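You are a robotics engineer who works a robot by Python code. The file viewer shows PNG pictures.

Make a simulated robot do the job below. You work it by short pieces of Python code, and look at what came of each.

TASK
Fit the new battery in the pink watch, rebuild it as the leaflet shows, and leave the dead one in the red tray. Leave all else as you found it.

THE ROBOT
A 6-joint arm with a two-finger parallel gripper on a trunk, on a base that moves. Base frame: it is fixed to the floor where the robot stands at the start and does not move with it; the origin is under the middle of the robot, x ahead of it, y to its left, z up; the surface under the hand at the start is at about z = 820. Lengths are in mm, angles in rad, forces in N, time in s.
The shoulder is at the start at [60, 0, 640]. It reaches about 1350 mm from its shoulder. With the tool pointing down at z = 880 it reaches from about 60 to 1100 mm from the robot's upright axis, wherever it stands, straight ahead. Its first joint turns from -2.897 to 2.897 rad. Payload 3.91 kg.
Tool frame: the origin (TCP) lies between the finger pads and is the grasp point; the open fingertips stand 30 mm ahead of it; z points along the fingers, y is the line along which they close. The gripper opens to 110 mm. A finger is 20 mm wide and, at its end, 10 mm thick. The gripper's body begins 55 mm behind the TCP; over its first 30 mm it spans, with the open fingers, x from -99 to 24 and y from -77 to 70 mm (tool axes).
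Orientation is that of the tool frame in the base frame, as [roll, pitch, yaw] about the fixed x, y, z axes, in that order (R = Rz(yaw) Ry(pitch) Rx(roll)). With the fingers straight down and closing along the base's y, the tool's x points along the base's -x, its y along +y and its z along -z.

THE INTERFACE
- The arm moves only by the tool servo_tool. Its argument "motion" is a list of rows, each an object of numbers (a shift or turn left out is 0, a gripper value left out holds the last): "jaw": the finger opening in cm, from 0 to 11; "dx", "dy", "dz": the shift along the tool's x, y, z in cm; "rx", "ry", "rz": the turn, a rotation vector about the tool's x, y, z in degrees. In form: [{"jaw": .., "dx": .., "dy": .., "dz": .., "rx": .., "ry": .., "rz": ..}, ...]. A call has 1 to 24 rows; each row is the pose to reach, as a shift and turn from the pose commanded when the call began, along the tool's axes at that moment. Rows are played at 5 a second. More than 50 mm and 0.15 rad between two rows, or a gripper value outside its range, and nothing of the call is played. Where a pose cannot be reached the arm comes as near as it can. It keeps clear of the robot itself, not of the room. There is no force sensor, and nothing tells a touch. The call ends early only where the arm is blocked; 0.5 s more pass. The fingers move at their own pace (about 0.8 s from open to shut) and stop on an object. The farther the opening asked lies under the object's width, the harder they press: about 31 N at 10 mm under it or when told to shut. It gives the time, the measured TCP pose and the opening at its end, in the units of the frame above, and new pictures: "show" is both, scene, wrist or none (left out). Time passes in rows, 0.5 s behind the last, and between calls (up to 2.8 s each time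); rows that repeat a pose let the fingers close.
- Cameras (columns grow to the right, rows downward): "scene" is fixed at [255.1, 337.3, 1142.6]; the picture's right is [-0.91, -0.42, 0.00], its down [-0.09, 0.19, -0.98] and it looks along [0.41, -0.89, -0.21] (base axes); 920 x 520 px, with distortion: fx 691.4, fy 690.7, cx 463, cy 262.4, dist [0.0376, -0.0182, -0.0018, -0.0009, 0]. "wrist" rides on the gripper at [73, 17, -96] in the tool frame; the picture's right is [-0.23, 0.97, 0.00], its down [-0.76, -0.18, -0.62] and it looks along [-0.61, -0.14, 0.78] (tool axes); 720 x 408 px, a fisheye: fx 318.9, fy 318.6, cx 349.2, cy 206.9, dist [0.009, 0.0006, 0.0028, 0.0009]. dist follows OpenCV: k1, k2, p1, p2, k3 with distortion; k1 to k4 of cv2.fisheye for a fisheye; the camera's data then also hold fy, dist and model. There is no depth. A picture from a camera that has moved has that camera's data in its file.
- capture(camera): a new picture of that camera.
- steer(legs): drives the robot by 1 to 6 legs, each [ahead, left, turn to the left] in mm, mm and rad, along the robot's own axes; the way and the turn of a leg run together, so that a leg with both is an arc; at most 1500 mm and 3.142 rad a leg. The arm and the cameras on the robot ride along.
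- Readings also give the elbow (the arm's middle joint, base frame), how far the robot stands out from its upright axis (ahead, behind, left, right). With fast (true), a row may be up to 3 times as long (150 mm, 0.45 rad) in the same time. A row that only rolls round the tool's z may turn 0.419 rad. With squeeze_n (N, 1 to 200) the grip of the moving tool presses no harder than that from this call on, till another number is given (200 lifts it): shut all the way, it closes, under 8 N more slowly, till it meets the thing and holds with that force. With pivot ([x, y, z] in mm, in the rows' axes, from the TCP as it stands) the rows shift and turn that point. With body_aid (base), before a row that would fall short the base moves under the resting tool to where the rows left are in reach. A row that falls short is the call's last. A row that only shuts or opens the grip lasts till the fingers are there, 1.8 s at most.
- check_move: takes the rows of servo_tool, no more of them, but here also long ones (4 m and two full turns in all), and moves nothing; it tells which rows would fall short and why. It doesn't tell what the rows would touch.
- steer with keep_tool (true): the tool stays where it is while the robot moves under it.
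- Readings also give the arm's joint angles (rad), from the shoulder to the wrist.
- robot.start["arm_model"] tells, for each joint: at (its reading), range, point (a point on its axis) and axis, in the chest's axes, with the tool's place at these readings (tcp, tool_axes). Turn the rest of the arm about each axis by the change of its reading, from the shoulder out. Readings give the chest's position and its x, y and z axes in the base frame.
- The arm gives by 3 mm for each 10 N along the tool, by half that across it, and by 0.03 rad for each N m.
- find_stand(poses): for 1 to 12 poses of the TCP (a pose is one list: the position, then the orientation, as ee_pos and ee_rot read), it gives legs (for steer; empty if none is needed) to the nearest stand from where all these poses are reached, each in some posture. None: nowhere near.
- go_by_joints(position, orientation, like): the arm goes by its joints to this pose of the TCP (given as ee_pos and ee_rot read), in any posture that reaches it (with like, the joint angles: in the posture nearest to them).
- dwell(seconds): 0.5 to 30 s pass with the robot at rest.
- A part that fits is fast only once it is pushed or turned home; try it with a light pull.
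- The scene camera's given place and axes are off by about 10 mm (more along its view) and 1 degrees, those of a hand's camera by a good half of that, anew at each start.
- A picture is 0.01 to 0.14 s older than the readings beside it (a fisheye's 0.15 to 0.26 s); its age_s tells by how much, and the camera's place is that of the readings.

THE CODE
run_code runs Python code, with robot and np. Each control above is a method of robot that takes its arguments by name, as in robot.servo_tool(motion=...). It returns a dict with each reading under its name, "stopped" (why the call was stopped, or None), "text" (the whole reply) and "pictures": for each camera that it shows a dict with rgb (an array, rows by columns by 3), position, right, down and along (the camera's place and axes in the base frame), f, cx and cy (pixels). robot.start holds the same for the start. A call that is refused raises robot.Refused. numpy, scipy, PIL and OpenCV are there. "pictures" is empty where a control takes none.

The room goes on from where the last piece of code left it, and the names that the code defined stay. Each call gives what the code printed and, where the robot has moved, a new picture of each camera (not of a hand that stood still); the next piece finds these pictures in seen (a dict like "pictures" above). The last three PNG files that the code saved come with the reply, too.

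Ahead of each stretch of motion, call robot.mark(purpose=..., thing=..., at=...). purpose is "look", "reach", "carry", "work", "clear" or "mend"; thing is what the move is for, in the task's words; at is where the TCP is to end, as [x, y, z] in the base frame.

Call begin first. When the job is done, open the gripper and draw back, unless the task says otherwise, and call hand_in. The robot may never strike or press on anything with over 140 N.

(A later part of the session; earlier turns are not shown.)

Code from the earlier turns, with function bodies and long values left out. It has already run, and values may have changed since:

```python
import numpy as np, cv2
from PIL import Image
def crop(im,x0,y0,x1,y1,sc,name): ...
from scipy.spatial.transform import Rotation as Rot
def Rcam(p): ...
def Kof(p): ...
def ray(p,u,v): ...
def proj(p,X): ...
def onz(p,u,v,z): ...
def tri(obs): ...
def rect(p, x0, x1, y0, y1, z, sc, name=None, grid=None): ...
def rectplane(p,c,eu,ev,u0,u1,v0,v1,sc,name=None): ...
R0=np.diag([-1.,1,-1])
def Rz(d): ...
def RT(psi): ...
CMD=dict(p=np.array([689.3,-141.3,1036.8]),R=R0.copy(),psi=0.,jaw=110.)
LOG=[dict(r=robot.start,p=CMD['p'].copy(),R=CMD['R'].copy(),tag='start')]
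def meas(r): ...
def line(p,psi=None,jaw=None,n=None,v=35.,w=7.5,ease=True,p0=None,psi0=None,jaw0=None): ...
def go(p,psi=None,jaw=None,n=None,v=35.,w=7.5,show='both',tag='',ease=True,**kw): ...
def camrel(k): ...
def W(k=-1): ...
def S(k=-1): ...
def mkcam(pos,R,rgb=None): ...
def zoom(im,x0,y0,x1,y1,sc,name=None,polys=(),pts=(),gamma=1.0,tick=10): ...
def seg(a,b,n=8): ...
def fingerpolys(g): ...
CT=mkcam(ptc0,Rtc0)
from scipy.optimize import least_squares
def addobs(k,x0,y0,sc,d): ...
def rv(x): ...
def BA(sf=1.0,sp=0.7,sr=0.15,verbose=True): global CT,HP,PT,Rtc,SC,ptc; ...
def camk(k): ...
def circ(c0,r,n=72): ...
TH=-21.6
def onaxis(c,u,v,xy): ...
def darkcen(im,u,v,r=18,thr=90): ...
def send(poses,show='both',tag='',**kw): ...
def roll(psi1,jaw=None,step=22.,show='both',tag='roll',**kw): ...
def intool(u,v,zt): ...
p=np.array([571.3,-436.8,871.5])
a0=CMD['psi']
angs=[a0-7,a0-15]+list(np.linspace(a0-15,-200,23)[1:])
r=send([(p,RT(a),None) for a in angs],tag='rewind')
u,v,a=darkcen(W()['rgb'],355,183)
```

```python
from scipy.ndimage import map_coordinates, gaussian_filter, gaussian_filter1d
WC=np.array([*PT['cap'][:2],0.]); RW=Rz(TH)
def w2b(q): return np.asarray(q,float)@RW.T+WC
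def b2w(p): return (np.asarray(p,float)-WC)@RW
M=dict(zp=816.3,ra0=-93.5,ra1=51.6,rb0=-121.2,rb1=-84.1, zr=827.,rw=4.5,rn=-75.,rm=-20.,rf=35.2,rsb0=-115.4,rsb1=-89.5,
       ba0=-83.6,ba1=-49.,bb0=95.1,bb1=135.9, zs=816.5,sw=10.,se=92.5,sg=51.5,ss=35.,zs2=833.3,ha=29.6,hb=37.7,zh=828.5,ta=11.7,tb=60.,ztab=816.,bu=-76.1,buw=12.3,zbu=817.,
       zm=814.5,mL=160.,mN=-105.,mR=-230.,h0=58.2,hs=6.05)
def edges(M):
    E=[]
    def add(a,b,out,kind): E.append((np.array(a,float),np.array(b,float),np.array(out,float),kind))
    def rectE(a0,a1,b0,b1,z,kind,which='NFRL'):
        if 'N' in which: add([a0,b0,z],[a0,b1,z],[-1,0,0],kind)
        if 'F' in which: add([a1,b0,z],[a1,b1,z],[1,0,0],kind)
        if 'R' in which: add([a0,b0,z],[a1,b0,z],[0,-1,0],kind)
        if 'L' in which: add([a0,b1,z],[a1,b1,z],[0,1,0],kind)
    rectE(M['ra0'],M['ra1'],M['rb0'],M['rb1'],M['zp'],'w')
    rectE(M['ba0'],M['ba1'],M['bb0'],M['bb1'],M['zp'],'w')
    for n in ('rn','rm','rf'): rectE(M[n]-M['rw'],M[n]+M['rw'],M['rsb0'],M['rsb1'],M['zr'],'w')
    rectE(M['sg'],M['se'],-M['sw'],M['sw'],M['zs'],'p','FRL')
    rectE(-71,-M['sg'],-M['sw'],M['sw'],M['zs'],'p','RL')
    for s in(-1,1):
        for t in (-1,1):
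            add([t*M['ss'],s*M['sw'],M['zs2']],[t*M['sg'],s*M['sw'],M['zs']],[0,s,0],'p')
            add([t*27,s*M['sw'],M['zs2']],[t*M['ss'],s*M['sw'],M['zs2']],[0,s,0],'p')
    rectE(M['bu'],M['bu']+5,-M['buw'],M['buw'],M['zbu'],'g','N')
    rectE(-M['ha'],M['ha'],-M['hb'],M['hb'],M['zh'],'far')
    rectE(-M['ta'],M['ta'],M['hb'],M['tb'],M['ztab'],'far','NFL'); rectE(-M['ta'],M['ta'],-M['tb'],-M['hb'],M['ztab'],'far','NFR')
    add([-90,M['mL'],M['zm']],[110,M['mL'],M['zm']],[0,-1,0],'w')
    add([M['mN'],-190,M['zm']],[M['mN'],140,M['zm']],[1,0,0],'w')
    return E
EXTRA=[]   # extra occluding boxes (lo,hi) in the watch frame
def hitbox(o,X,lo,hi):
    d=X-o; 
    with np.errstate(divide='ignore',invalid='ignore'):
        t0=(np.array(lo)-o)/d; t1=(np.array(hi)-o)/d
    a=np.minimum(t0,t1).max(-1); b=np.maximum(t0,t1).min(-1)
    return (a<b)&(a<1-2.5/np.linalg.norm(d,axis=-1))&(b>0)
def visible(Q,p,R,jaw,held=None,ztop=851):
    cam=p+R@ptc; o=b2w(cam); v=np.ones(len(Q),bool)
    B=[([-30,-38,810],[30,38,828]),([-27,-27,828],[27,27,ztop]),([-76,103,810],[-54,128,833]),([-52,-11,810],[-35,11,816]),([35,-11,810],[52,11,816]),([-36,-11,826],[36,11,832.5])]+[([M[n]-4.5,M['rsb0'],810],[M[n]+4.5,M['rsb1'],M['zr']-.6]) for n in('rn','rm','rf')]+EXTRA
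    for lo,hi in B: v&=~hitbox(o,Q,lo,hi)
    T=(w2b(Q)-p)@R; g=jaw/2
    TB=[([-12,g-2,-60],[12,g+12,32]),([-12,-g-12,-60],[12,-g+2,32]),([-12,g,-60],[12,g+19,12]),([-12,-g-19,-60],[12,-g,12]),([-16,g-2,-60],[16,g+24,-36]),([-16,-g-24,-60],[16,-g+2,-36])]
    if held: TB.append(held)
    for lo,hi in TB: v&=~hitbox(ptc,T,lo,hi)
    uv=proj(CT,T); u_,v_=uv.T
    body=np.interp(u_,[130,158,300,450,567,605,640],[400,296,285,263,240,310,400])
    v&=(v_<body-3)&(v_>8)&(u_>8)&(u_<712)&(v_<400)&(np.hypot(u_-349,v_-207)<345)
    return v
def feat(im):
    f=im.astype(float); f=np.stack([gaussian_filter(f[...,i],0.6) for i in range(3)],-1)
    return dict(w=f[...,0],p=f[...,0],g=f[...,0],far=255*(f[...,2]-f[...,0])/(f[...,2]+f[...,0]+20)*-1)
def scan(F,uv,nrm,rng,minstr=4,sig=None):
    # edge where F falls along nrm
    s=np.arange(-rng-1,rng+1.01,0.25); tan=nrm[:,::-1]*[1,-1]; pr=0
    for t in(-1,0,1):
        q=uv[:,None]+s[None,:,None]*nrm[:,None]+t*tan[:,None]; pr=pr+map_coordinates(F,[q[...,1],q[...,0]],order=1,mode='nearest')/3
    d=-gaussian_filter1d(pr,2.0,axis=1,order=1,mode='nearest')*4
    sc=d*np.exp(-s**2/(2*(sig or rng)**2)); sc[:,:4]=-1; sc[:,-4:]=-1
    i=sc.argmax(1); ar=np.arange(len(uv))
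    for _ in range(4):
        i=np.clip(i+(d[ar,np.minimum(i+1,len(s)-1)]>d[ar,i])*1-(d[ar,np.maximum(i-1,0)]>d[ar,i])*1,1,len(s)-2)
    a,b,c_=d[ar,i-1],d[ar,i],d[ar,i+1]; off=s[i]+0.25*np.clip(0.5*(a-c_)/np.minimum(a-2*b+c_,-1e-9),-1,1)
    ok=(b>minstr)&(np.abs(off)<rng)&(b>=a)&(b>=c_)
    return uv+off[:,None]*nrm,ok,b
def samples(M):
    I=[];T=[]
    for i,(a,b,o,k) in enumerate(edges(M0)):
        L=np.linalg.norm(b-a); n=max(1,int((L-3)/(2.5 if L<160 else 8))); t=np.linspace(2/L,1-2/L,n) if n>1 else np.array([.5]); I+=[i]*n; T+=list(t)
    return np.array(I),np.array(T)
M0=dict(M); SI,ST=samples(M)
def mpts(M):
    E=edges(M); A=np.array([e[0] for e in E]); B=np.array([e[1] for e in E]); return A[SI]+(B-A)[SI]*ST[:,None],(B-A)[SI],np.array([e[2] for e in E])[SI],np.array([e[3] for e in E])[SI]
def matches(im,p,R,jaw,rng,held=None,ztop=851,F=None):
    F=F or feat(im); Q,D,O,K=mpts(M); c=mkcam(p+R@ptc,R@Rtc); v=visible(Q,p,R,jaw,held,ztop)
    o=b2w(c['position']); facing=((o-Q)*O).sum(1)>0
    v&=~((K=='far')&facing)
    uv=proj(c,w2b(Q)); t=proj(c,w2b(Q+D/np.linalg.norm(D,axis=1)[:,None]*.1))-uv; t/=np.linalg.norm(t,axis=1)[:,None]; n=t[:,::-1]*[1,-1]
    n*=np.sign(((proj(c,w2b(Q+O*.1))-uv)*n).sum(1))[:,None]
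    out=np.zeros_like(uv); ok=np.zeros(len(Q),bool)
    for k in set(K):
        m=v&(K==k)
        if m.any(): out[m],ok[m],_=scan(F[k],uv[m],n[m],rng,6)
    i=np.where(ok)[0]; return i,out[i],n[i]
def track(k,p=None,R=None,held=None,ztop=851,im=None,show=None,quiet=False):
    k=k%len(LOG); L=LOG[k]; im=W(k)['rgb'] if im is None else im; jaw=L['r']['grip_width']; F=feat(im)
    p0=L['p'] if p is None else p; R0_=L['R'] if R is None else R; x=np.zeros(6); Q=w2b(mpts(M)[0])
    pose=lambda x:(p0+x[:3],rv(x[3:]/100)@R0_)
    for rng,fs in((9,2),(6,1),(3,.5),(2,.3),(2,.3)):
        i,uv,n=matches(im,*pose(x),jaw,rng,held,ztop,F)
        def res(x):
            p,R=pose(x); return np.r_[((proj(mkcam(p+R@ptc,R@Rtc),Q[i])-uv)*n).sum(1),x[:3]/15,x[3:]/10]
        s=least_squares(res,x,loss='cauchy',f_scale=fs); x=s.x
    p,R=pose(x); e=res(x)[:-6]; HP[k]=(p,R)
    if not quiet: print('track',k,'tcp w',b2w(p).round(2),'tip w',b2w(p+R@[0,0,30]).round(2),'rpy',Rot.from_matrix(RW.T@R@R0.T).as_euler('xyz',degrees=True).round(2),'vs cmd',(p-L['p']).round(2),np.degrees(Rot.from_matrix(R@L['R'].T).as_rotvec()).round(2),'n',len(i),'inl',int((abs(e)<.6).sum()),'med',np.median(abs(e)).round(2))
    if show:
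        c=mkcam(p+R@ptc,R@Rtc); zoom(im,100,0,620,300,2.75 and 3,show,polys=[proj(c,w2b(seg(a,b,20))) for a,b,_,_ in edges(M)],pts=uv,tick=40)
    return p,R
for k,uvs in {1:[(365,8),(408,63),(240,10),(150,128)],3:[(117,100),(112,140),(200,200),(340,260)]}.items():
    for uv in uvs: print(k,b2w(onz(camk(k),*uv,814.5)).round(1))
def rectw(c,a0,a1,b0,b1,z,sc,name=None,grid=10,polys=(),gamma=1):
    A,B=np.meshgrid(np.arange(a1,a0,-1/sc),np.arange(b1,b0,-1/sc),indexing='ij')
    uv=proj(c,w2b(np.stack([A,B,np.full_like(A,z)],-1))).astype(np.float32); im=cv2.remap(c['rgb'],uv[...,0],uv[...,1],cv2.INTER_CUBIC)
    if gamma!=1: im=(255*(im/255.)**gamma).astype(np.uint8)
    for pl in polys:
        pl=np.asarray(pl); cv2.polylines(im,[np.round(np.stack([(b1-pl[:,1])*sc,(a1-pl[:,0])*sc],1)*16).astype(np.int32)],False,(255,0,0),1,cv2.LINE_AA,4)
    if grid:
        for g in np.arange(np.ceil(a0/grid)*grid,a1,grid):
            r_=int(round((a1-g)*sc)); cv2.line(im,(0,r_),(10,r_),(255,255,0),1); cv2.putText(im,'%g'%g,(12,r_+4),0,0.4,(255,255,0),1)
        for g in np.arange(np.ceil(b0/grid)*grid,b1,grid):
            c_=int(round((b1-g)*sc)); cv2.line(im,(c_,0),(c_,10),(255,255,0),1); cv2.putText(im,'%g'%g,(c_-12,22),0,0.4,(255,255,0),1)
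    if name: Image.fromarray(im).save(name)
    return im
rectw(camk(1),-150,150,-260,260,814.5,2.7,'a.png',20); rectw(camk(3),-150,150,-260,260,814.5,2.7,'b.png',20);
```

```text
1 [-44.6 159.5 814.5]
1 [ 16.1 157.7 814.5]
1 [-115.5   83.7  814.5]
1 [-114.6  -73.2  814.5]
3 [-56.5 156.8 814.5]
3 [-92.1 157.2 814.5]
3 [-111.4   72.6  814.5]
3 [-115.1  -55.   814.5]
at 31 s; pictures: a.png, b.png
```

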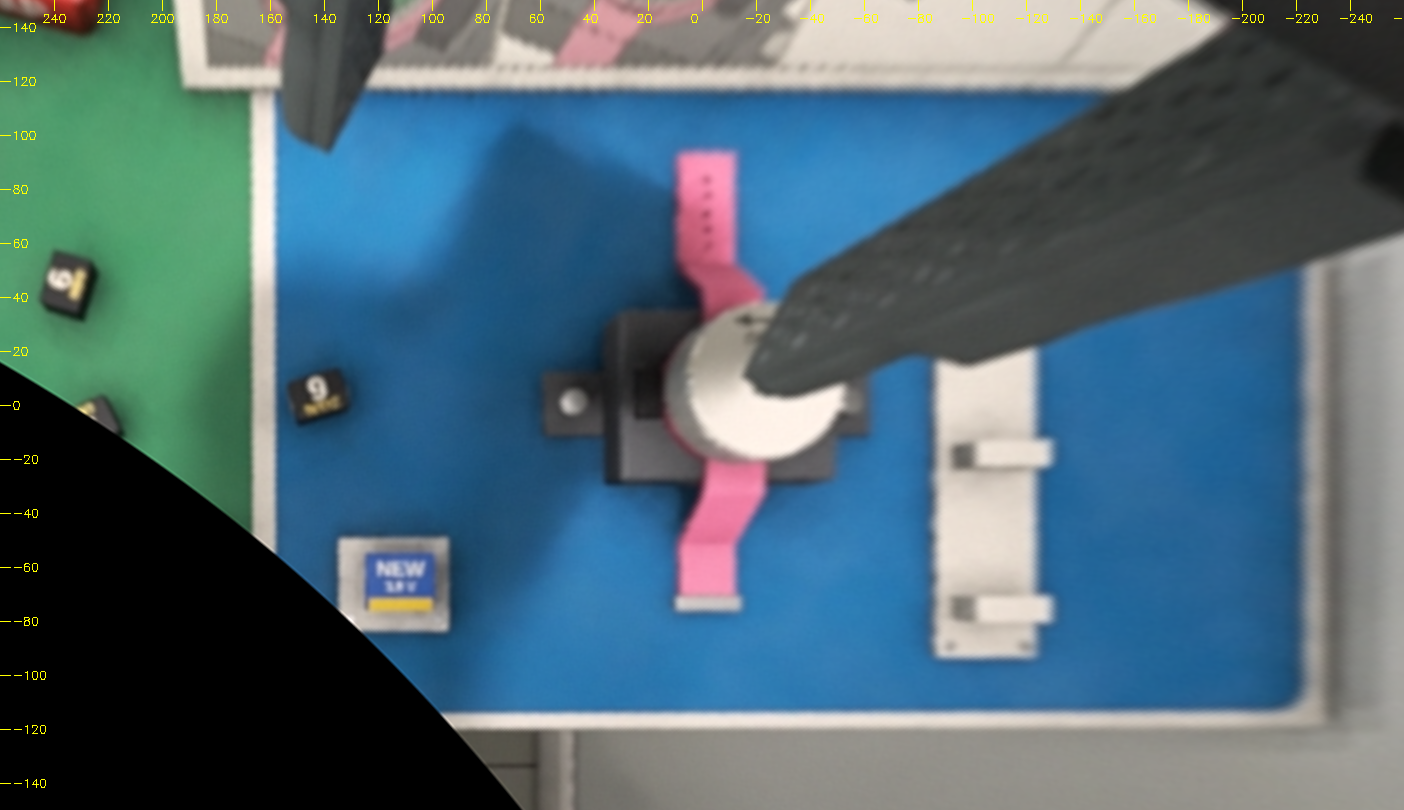

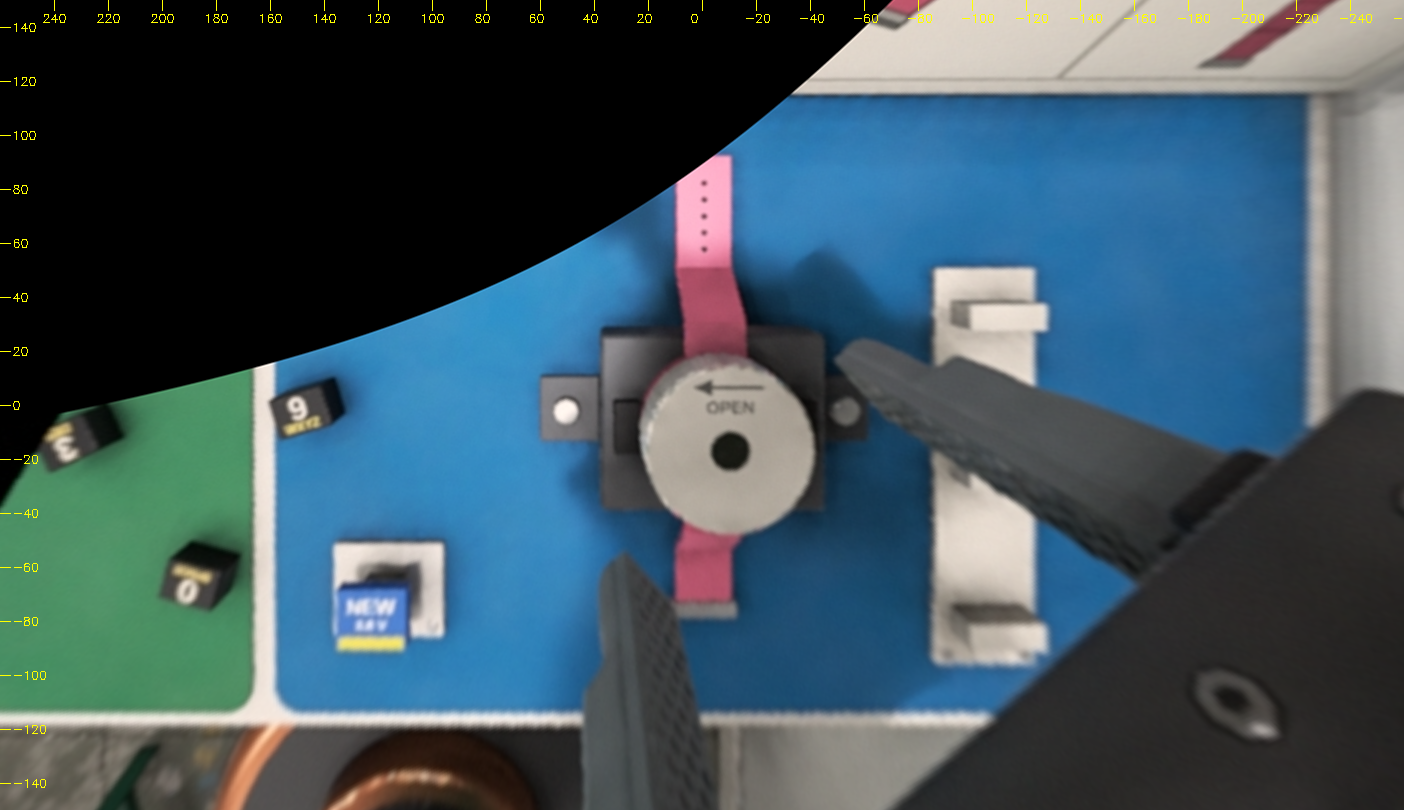

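```python
M.update(mL=157.7,mN=-113.5); M0=dict(M); SI,ST=samples(M)
VIEWS=[1,2,3,4,5,6,7,8,9,11,12]
HPm=dict(HP)
for k in VIEWS:
    p,R=HP.get(k,HP[7] if k==8 else (LOG[k]['p']+[1,-1,-3],LOG[k]['R']))
    track(k,p,R,show={3:'a.png',9:'b.png',12:'c.png'}.get(k))
```

```text
track 1 tcp w [ -2.23 108.94 990.78] tip w [ -2.26 108.95 960.78] rpy [-1.000e-02  6.000e-02 -2.816e+01] vs cmd [-1.05 -0.17 -4.22] [0.04 0.05 0.24] n 324 inl 275 med 0.16
track 2 tcp w [ -3.74  23.96 949.35] tip w [ -3.86  23.83 919.35] rpy [ -0.25  -0.21 -83.51] vs cmd [ 0.25  1.37 -0.65] [-0.14  0.3  -0.11] n 329 inl 287 med 0.2
track 3 tcp w [ 1.6800e+00 -2.3000e-01  9.0077e+02] tip w [ 1.5300e+00 -3.5000e-01  8.7077e+02] rpy [-4.000e-02 -3.800e-01 -1.376e+02] vs cmd [ 1.1   0.48 -1.23] [-0.1   0.37  0.8 ] n 273 inl 236 med 0.19
track 4 tcp w [ 1.0000e-02 -8.6000e-01  8.6969e+02] tip w [-2.2000e-01 -9.6000e-01  8.3969e+02] rpy [  -0.15   -0.45 -138.36] vs cmd [0.3  0.01 1.69] [-0.01  0.48  0.04] n 207 inl 189 med 0.23
track 5 tcp w [ 4.2000e-01 -6.8000e-01  8.6654e+02] tip w [ 3.9000e-01 -7.9000e-01  8.3654e+02] rpy [ 1.0000e-01 -1.9000e-01 -1.3742e+02] vs cmd [0.66 0.33 0.54] [-0.16  0.14  0.98] n 194 inl 174 med 0.21
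track 6 tcp w [-1.8000e-01  2.0000e-02  8.6695e+02] tip w [-1.0000e-02 -5.0000e-02  8.3695e+02] rpy [  0.17  -0.32 -49.51] vs cmd [0.35 1.2  0.55] [-0.25 -0.27 -1.11] n 175 inl 158 med 0.12
track 7 tcp w [ -1.88  -1.81 867.47] tip w [ -1.83  -1.82 837.47] rpy [-0.09 -0.06 50.37] vs cmd [-1.9   0.13 -0.93] [-0.05 -0.09 -1.23] n 227 inl 177 med 0.21
track 8 tcp w [ -1.83  -1.86 867.47] tip w [ -1.8   -1.87 837.47] rpy [-6.000e-02 -3.000e-02  5.108e+01] vs cmd [-2.38 -0.14 -3.93] [-0.04 -0.05 -0.52] n 223 inl 173 med 0.21
track 9 tcp w [  2.16  -1.86 868.67] tip w [  2.39  -1.84 838.67] rpy [ -0.28   0.33 145.41] vs cmd [ 1.34 -1.61 -2.23] [-0.12 -0.42 -1.19] n 236 inl 173 med 0.19
track 11 tcp w [ -0.9   -0.96 867.03] tip w [-1.3600e+00 -7.7000e-01  8.3703e+02] rpy [  0.56  -0.77 121.33] vs cmd [ 1.52 -2.45 -3.27] [-0.01  0.19  0.47] n 156 inl 145 med 0.12
track 12 tcp w [3.8000e-01 9.5000e-01 8.6812e+02] tip w [5.8000e-01 8.7000e-01 8.3812e+02] rpy [ 1.6000e-01  3.6000e-01 -1.7814e+02] vs cmd [ 2.32  0.26 -3.38] [-0.27 -0.28  0.26] n 247 inl 199 med 0.19
at 31 s; pictures: a.png, b.png, c.png
```

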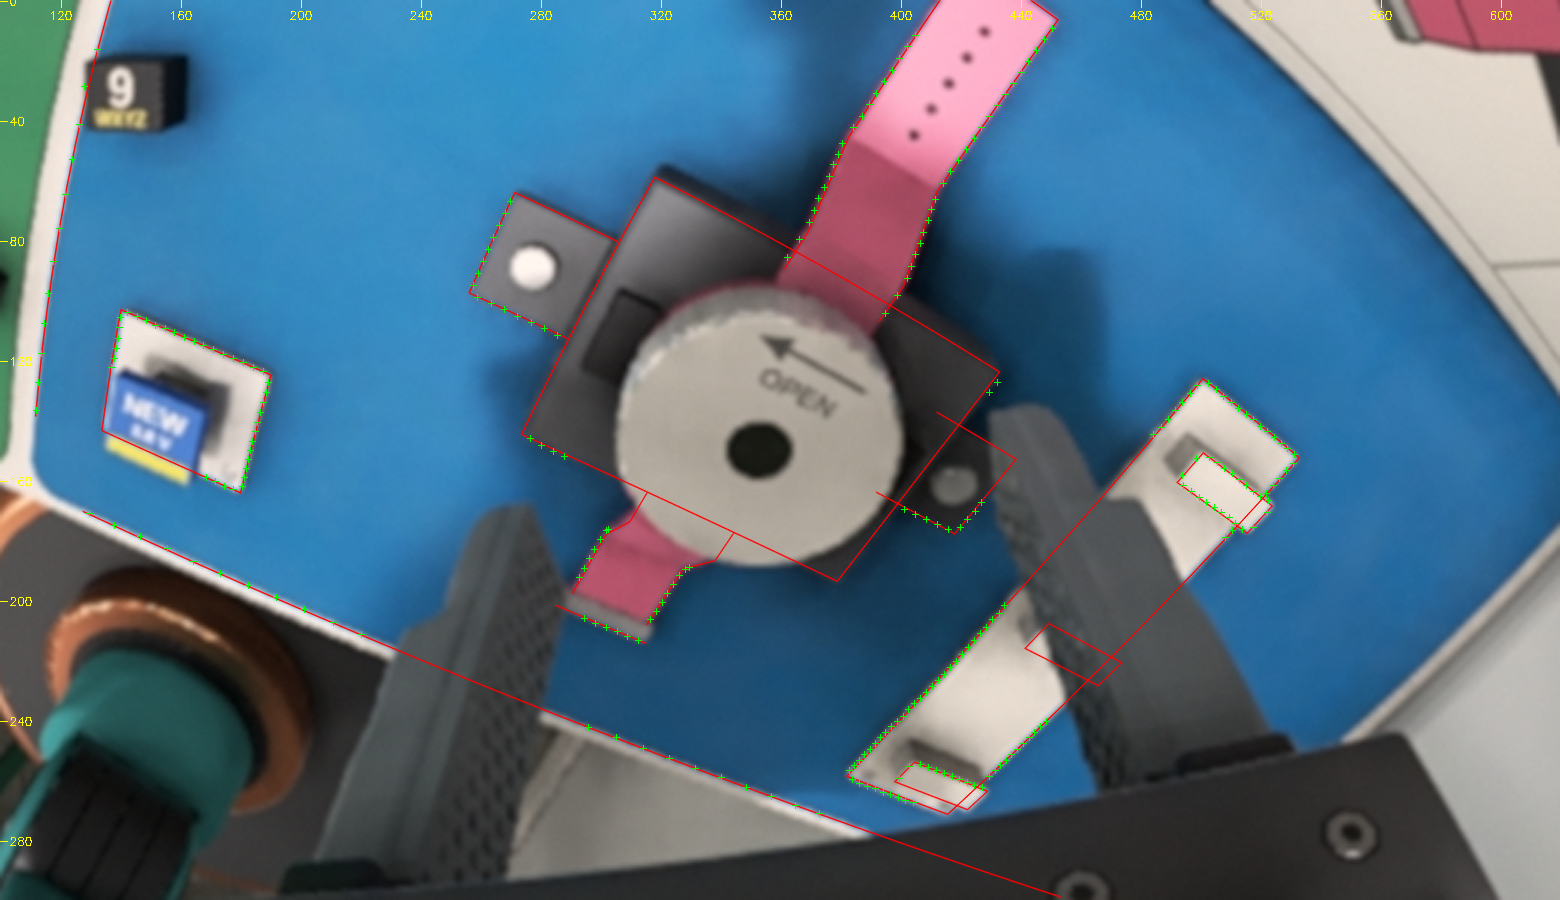

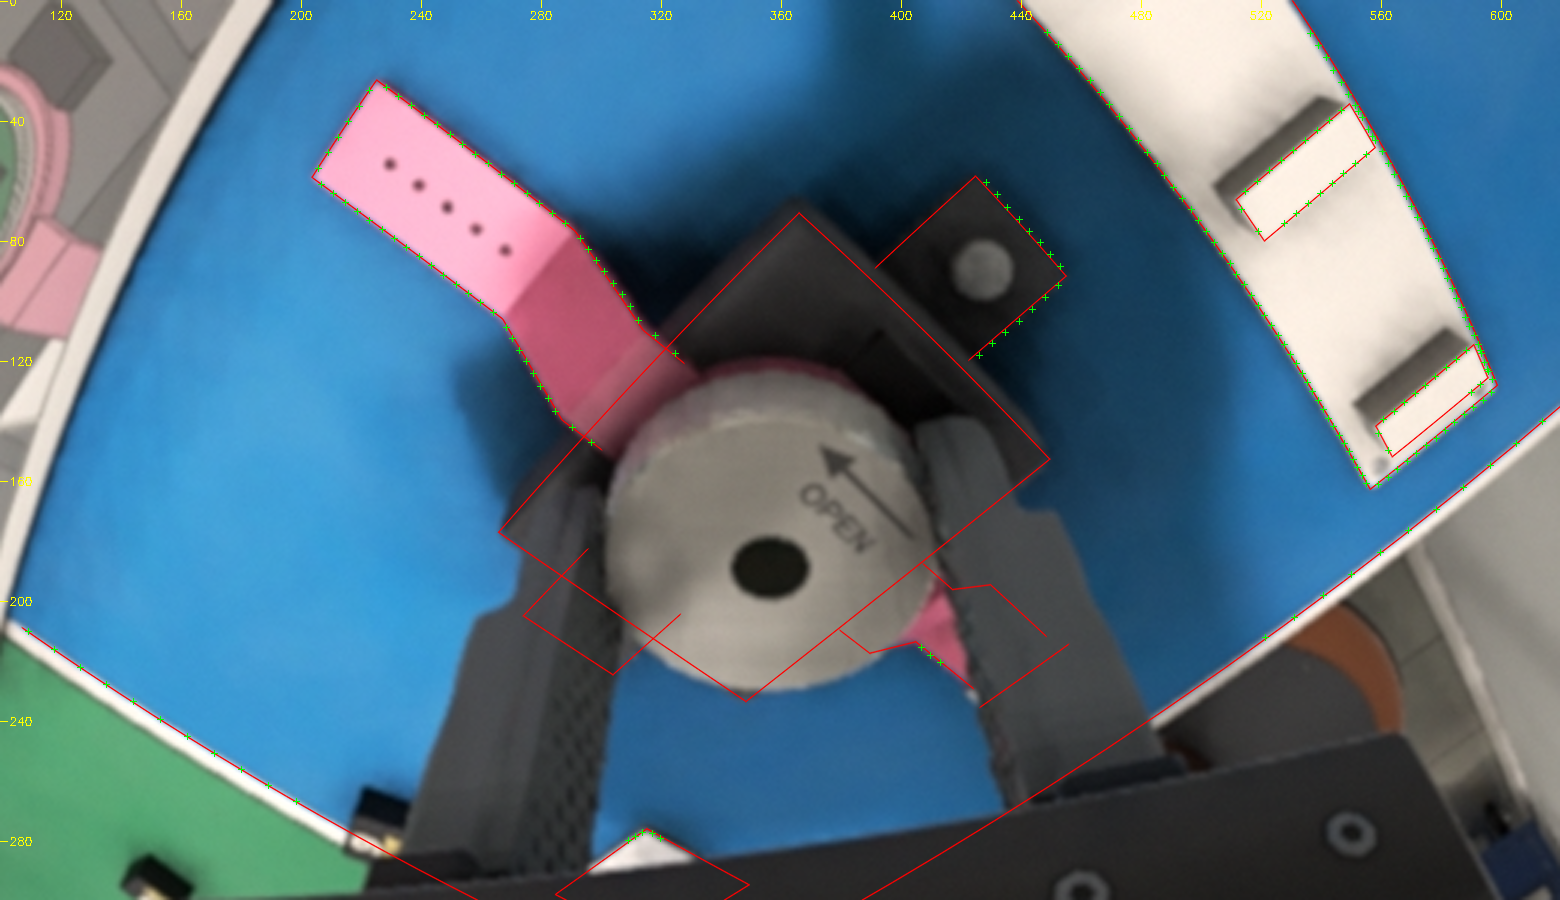

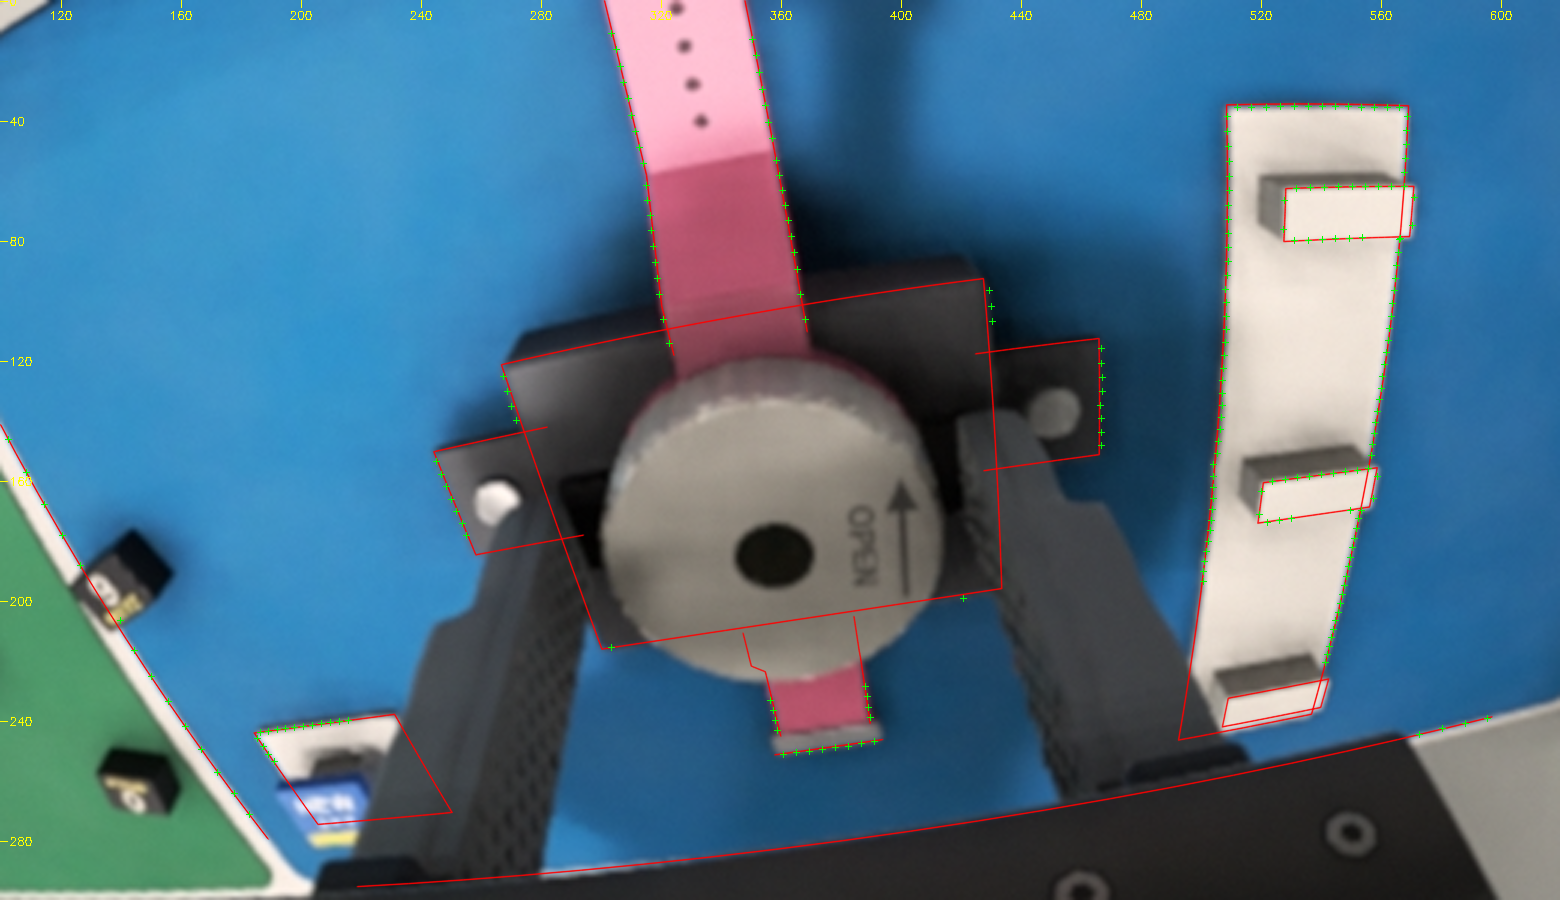

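```python
np.set_printoptions(suppress=True,linewidth=170)
p=CMD['p']+RW@[-0.3,-0.6,0]
r=send([(p,CMD['R'],0)],show=None,tag='cap grip2')
r=go(p+[0,0,2.5],-95,tag='turn4',w=8)
track(-1,CMD['p']+[2,0,-5])
print(darkcen(W()['rgb'],356,186))
zoom(S()['rgb'],440,300,560,400,9,'c.png');
```

```text
13 cap grip2 t 31.8 pos [ 572.1 -436.9  870.9] err [ 1.3   0.35 -0.6 ] rot err [-0.2  -0.29  0.29] grip 50.0 j7 2.779 stop None
14 turn4 t 35.1 pos [ 572.1 -438.8  871.1] err [ 1.3  -1.55 -2.9 ] rot err [-0.16  0.11 -0.03] grip 49.1 j7 0.951 stop None
track 14 tcp w [  0.27  -0.2  868.31] tip w [  0.27  -0.3  838.31] rpy [ -0.05  -0.18 -74.04] vs cmd [ 2.29 -0.33 -5.69] [-0.17  0.07 -0.64] n 169 inl 140 med 0.18
(np.float64(354.9057851480136), np.float64(184.01379538601984), np.float64(446.87012411347524))
at 35 s; pictures: scene, wrist, c.png
```

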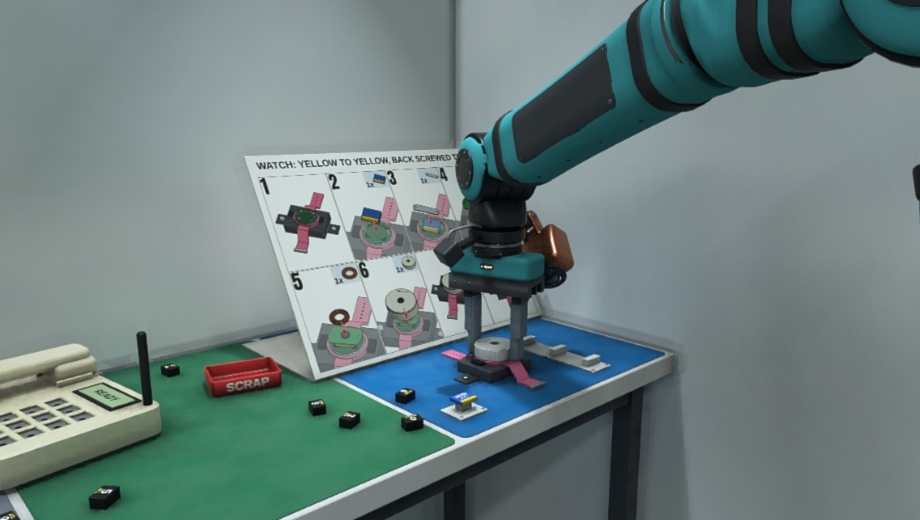

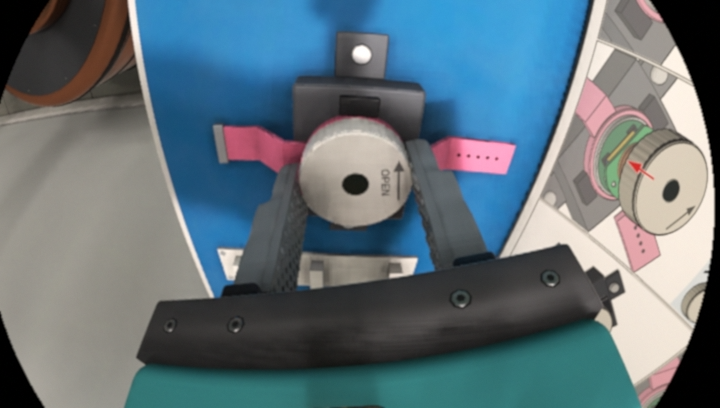

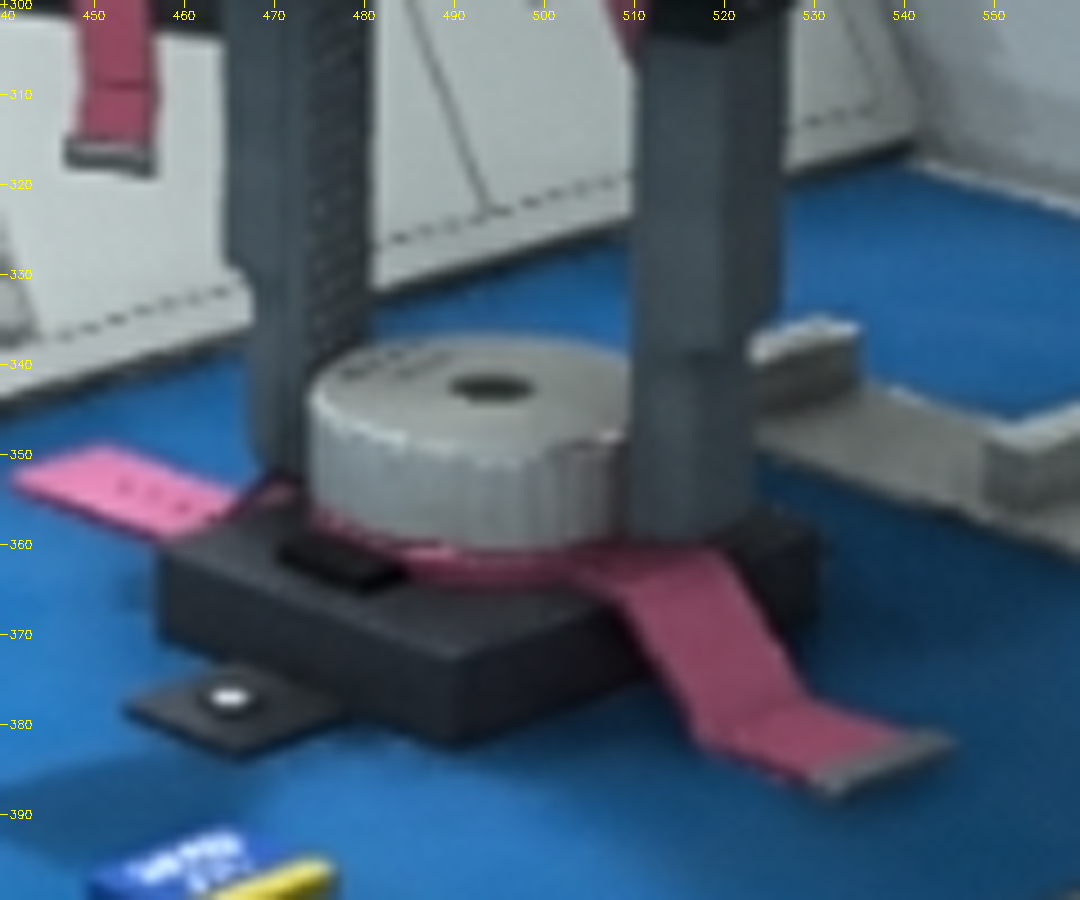

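```python
r=go(CMD['p']+[0,0,0.5],-5,tag='turn5',w=8)
track(-1,CMD['p']+[2,0,-5])
print(darkcen(W()['rgb'],356,186))
zoom(S()['rgb'],440,300,560,400,9,'c.png');
```

```text
15 turn5 t 38.0 pos [ 572.5 -436.8  871.3] err [ 1.7   0.45 -3.2 ] rot err [-0.18 -0.39  0.1 ] grip 49.1 j7 -0.623 stop None
track 15 tcp w [ -0.13   0.45 868.45] tip w [  0.16   0.31 838.46] rpy [-0.43 -0.46 16.02] vs cmd [ 2.16  0.43 -6.05] [-0.47 -0.42 -0.58] n 300 inl 246 med 0.23
(np.float64(355.00045695314833), np.float64(183.97108139361387), np.float64(464.2077922077922))
at 38 s; pictures: scene, wrist, c.png
```

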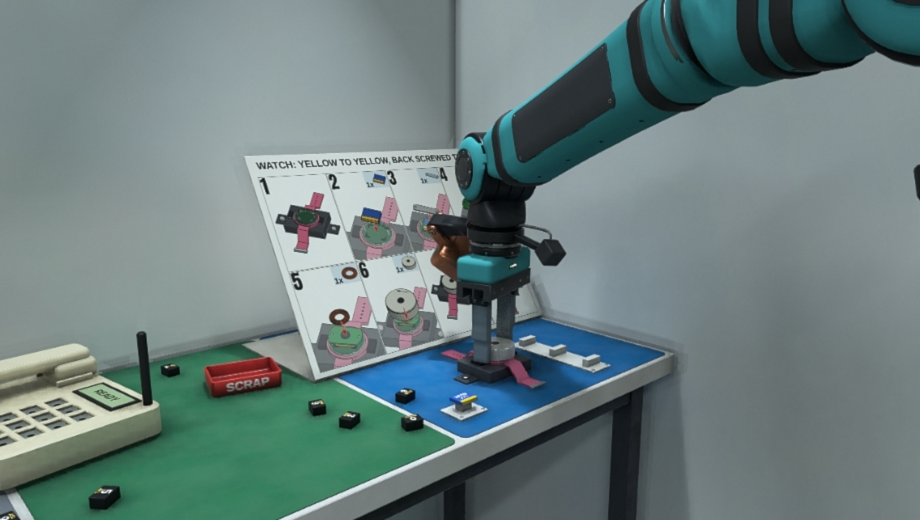

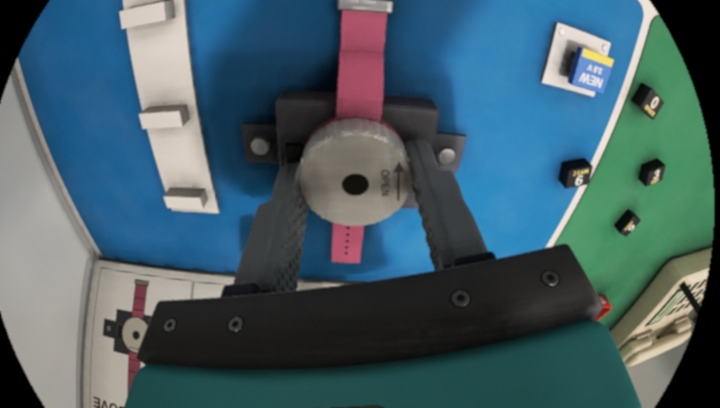

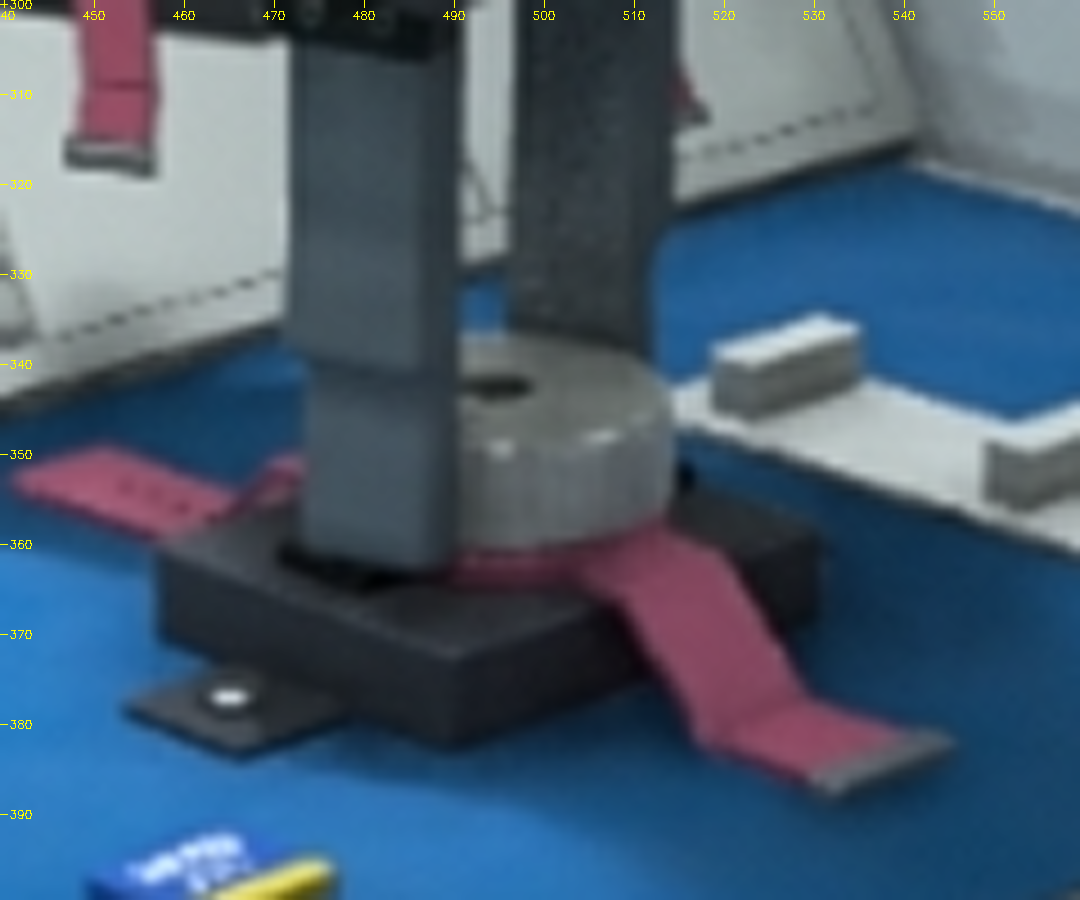

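```python
r=go(CMD['p']+[0,0,0.5],95,tag='turn6',w=8)
track(-1,CMD['p']+[2,0,-5])
print(darkcen(W()['rgb'],356,186))
zoom(S()['rgb'],440,300,560,400,9,'c.png');
```

```text
16 turn6 t 41.1 pos [ 571.7 -436.7  872.3] err [ 0.9   0.55 -2.7 ] rot err [ 0.25 -0.19 -0.03] grip 49.1 j7 -2.372 stop None
track 16 tcp w [  0.34   0.08 868.59] tip w [  0.31   0.16 838.59] rpy [ -0.03  -0.16 115.89] vs cmd [ 2.45 -0.09 -6.41] [ 0.17 -0.01 -0.71] n 148 inl 145 med 0.1
(np.float64(354.85824100585086), np.float64(184.1740454553538), np.float64(443.63708086785016))
at 41 s; pictures: scene, wrist, c.png
```

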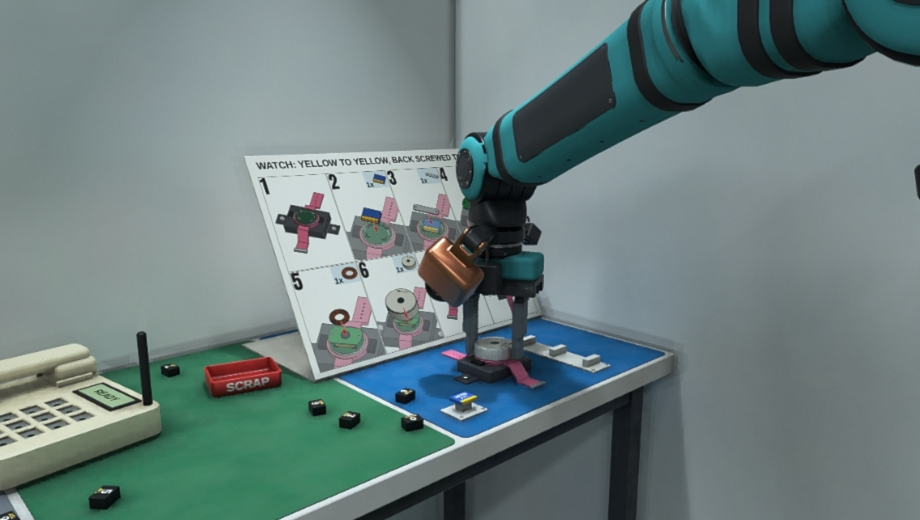

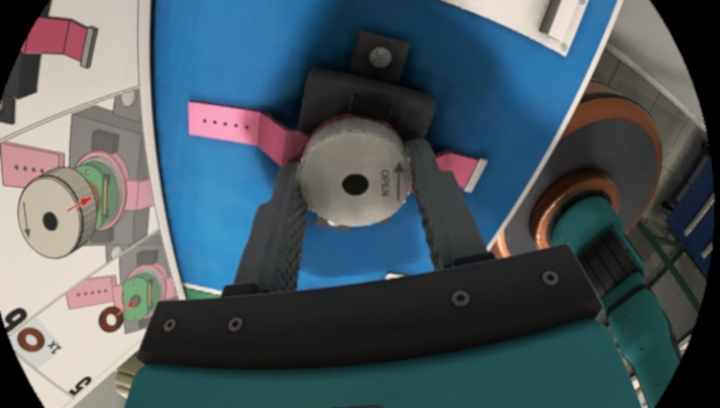

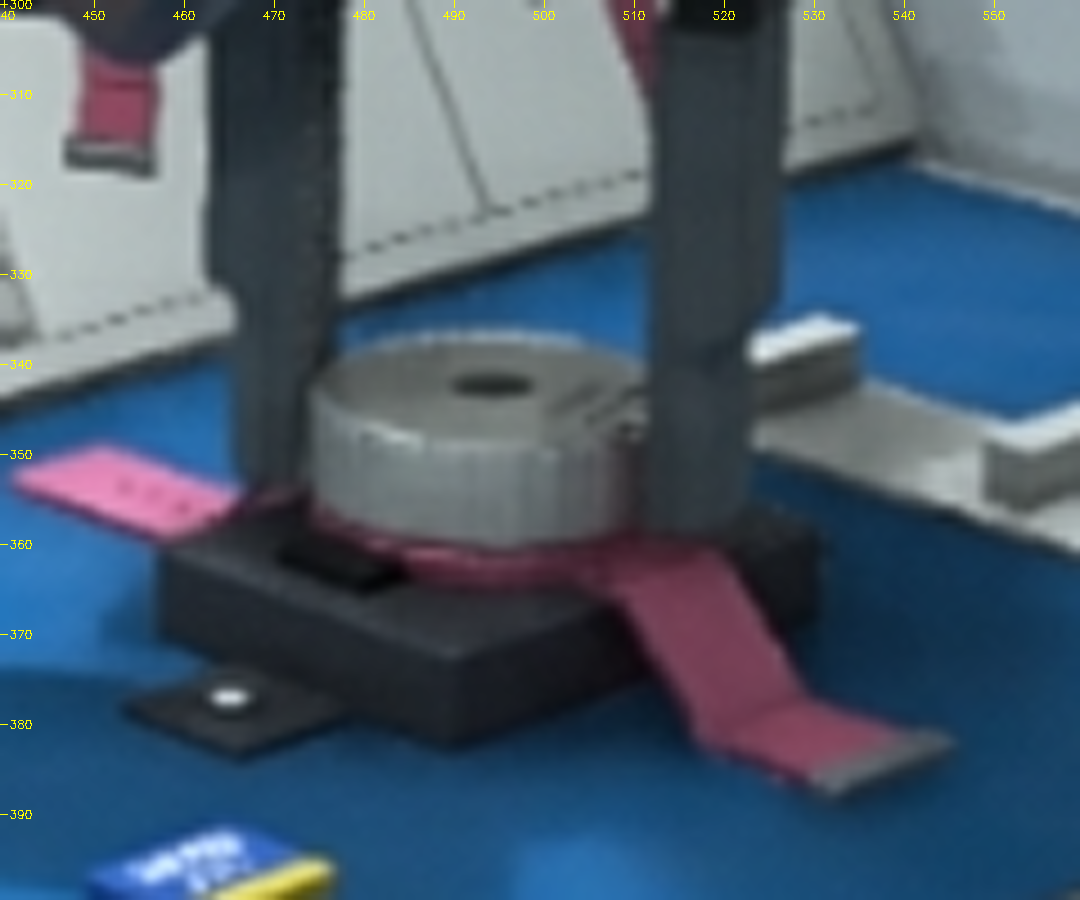

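```python
cp=robot.capture(camera='wrist'); print(cp.keys(), cp['text'])
track(-1,*HP[16],im=cp['pictures']['wrist']['rgb'])
track(-1,*HP[16],im=seen['wrist']['rgb']); print(seen['wrist']['age_s'],W()['age_s'])
```

```text
dict_keys(['stopped', 'text', 'taken', 'pictures']) taken
track 16 tcp w [  0.3    0.07 868.6 ] tip w [  0.29   0.15 838.6 ] rpy [ -0.04  -0.15 115.89] vs cmd [ 2.42 -0.08 -6.4 ] [ 0.16 -0.03 -0.71] n 148 inl 145 med 0.1
track 16 tcp w [  0.39   0.09 868.58] tip w [  0.35   0.17 838.58] rpy [ -0.    -0.17 115.9 ] vs cmd [ 2.51 -0.09 -6.42] [ 0.17  0.01 -0.7 ] n 147 inl 144 med 0.1
0.178 0.178
at 41 s; pictures: none, as the robot has not moved
```

```python
r=go(CMD['p'],126,tag='turn7',w=8)
p_,R_=track(-1,CMD['p']+[2,0,-6])
```

```text
17 turn7 t 42.5 pos [ 571.6 -435.8  871.9] err [ 0.8   1.45 -3.1 ] rot err [ 0.21 -0.1   0.08] grip 49.1 j7 -2.909 stop None
track 17 tcp w [ -0.12  -0.25 868.95] tip w [ -0.04  -0.14 838.95] rpy [ -0.25   0.   147.23] vs cmd [ 1.91 -0.23 -6.05] [ 0.14 -0.21 -0.37] n 240 inl 183 med 0.2
at 43 s; pictures: scene, wrist
```

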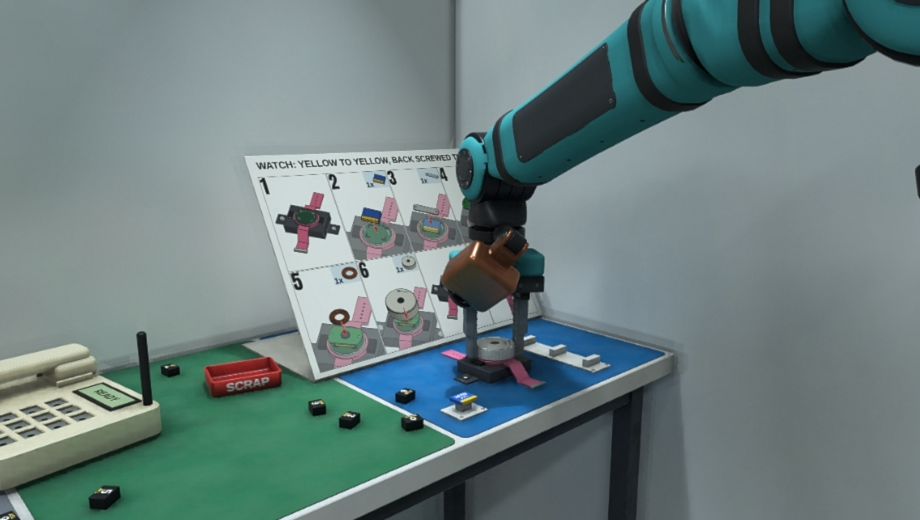

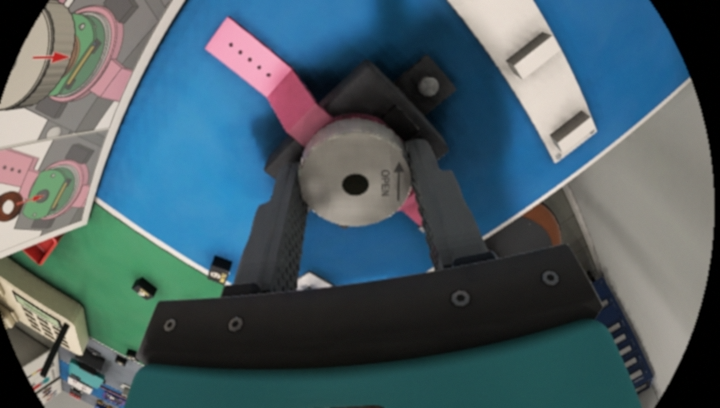

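```python
for k in (0,3,6,9,11,12,14,16,17):
    im=S(k)['rgb'].astype(float).mean(2); sub=im[339:348,487:502]; hi=np.percentile(sub,70); w=np.clip(hi*.9-sub,0,None); y,x=np.mgrid[339:348,487:502]
    print(k,((w*x).sum()/w.sum()).round(2),((w*y).sum()/w.sum()).round(2))
zoom(S()['rgb'],440,300,560,400,9,'c.png');
```

```text
0 494.15 343.16
3 494.14 341.22
6 493.97 342.48
9 494.57 342.47
11 494.46 342.68
12 495.0 342.59
14 494.06 342.56
16 493.7 342.15
17 494.26 341.97
at 43 s; pictures: c.png
```

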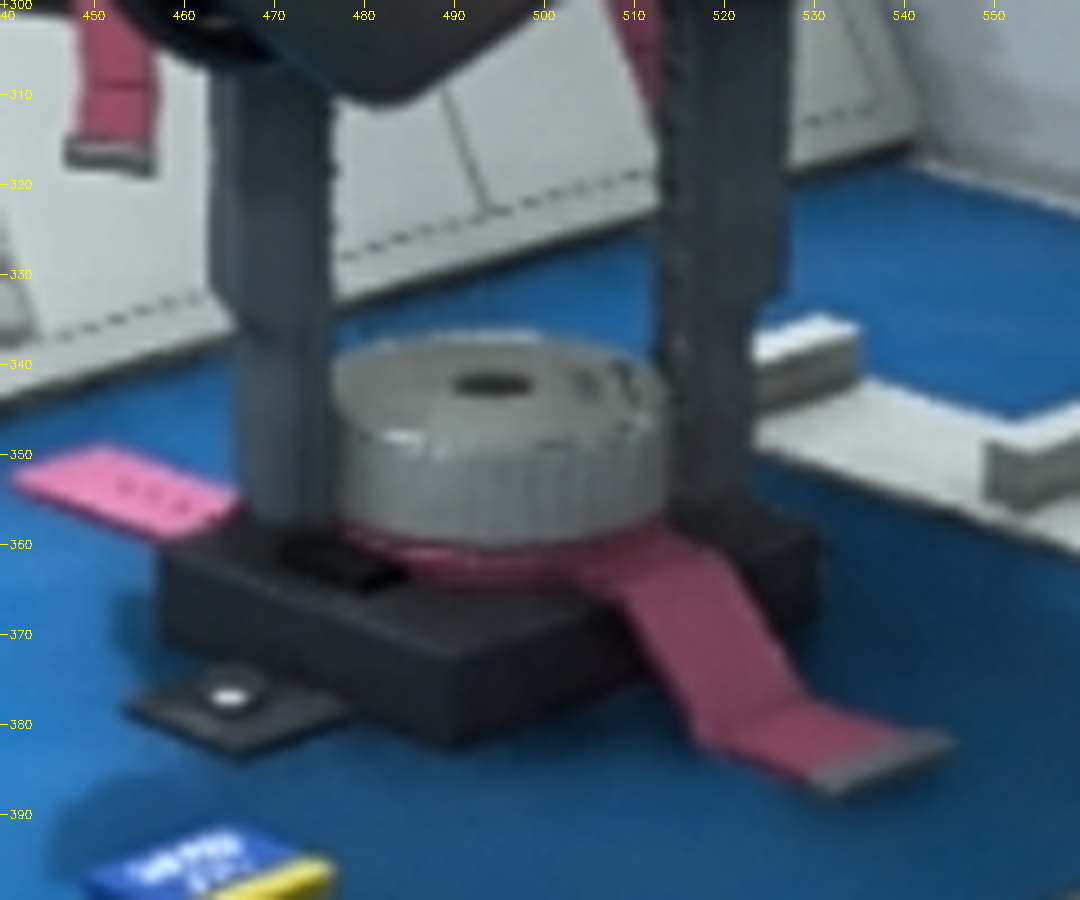

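```python
p=CMD['p']-[0,0,3.0]
r=send([(p,CMD['R'],62),(p,CMD['R'],62)],show=None,tag='open')
r=roll(-190,step=13.2,tag='rewind')
p_,R_=track(-1,CMD['p']+[2,0,-3])
```

```text
18 open t 43.9 pos [ 573.3 -436.6  871.1] err [ 2.5   0.65 -0.9 ] rot err [-0.3  -0.18  0.26] grip 62.2 j7 -2.909 stop None
19 rewind t 49.3 pos [ 572.7 -435.7  871.9] err [ 1.9   1.55 -0.1 ] rot err [-0.27 -0.36 -0.08] grip 62.2 j7 2.609 stop None
track 19 tcp w [  0.5    1.23 868.61] tip w [  0.72   1.12 838.61] rpy [   0.3     0.36 -167.98] vs cmd [ 3.03  0.92 -3.39] [-0.35 -0.3   0.42] n 239 inl 202 med 0.22
at 49 s; pictures: scene, wrist
```

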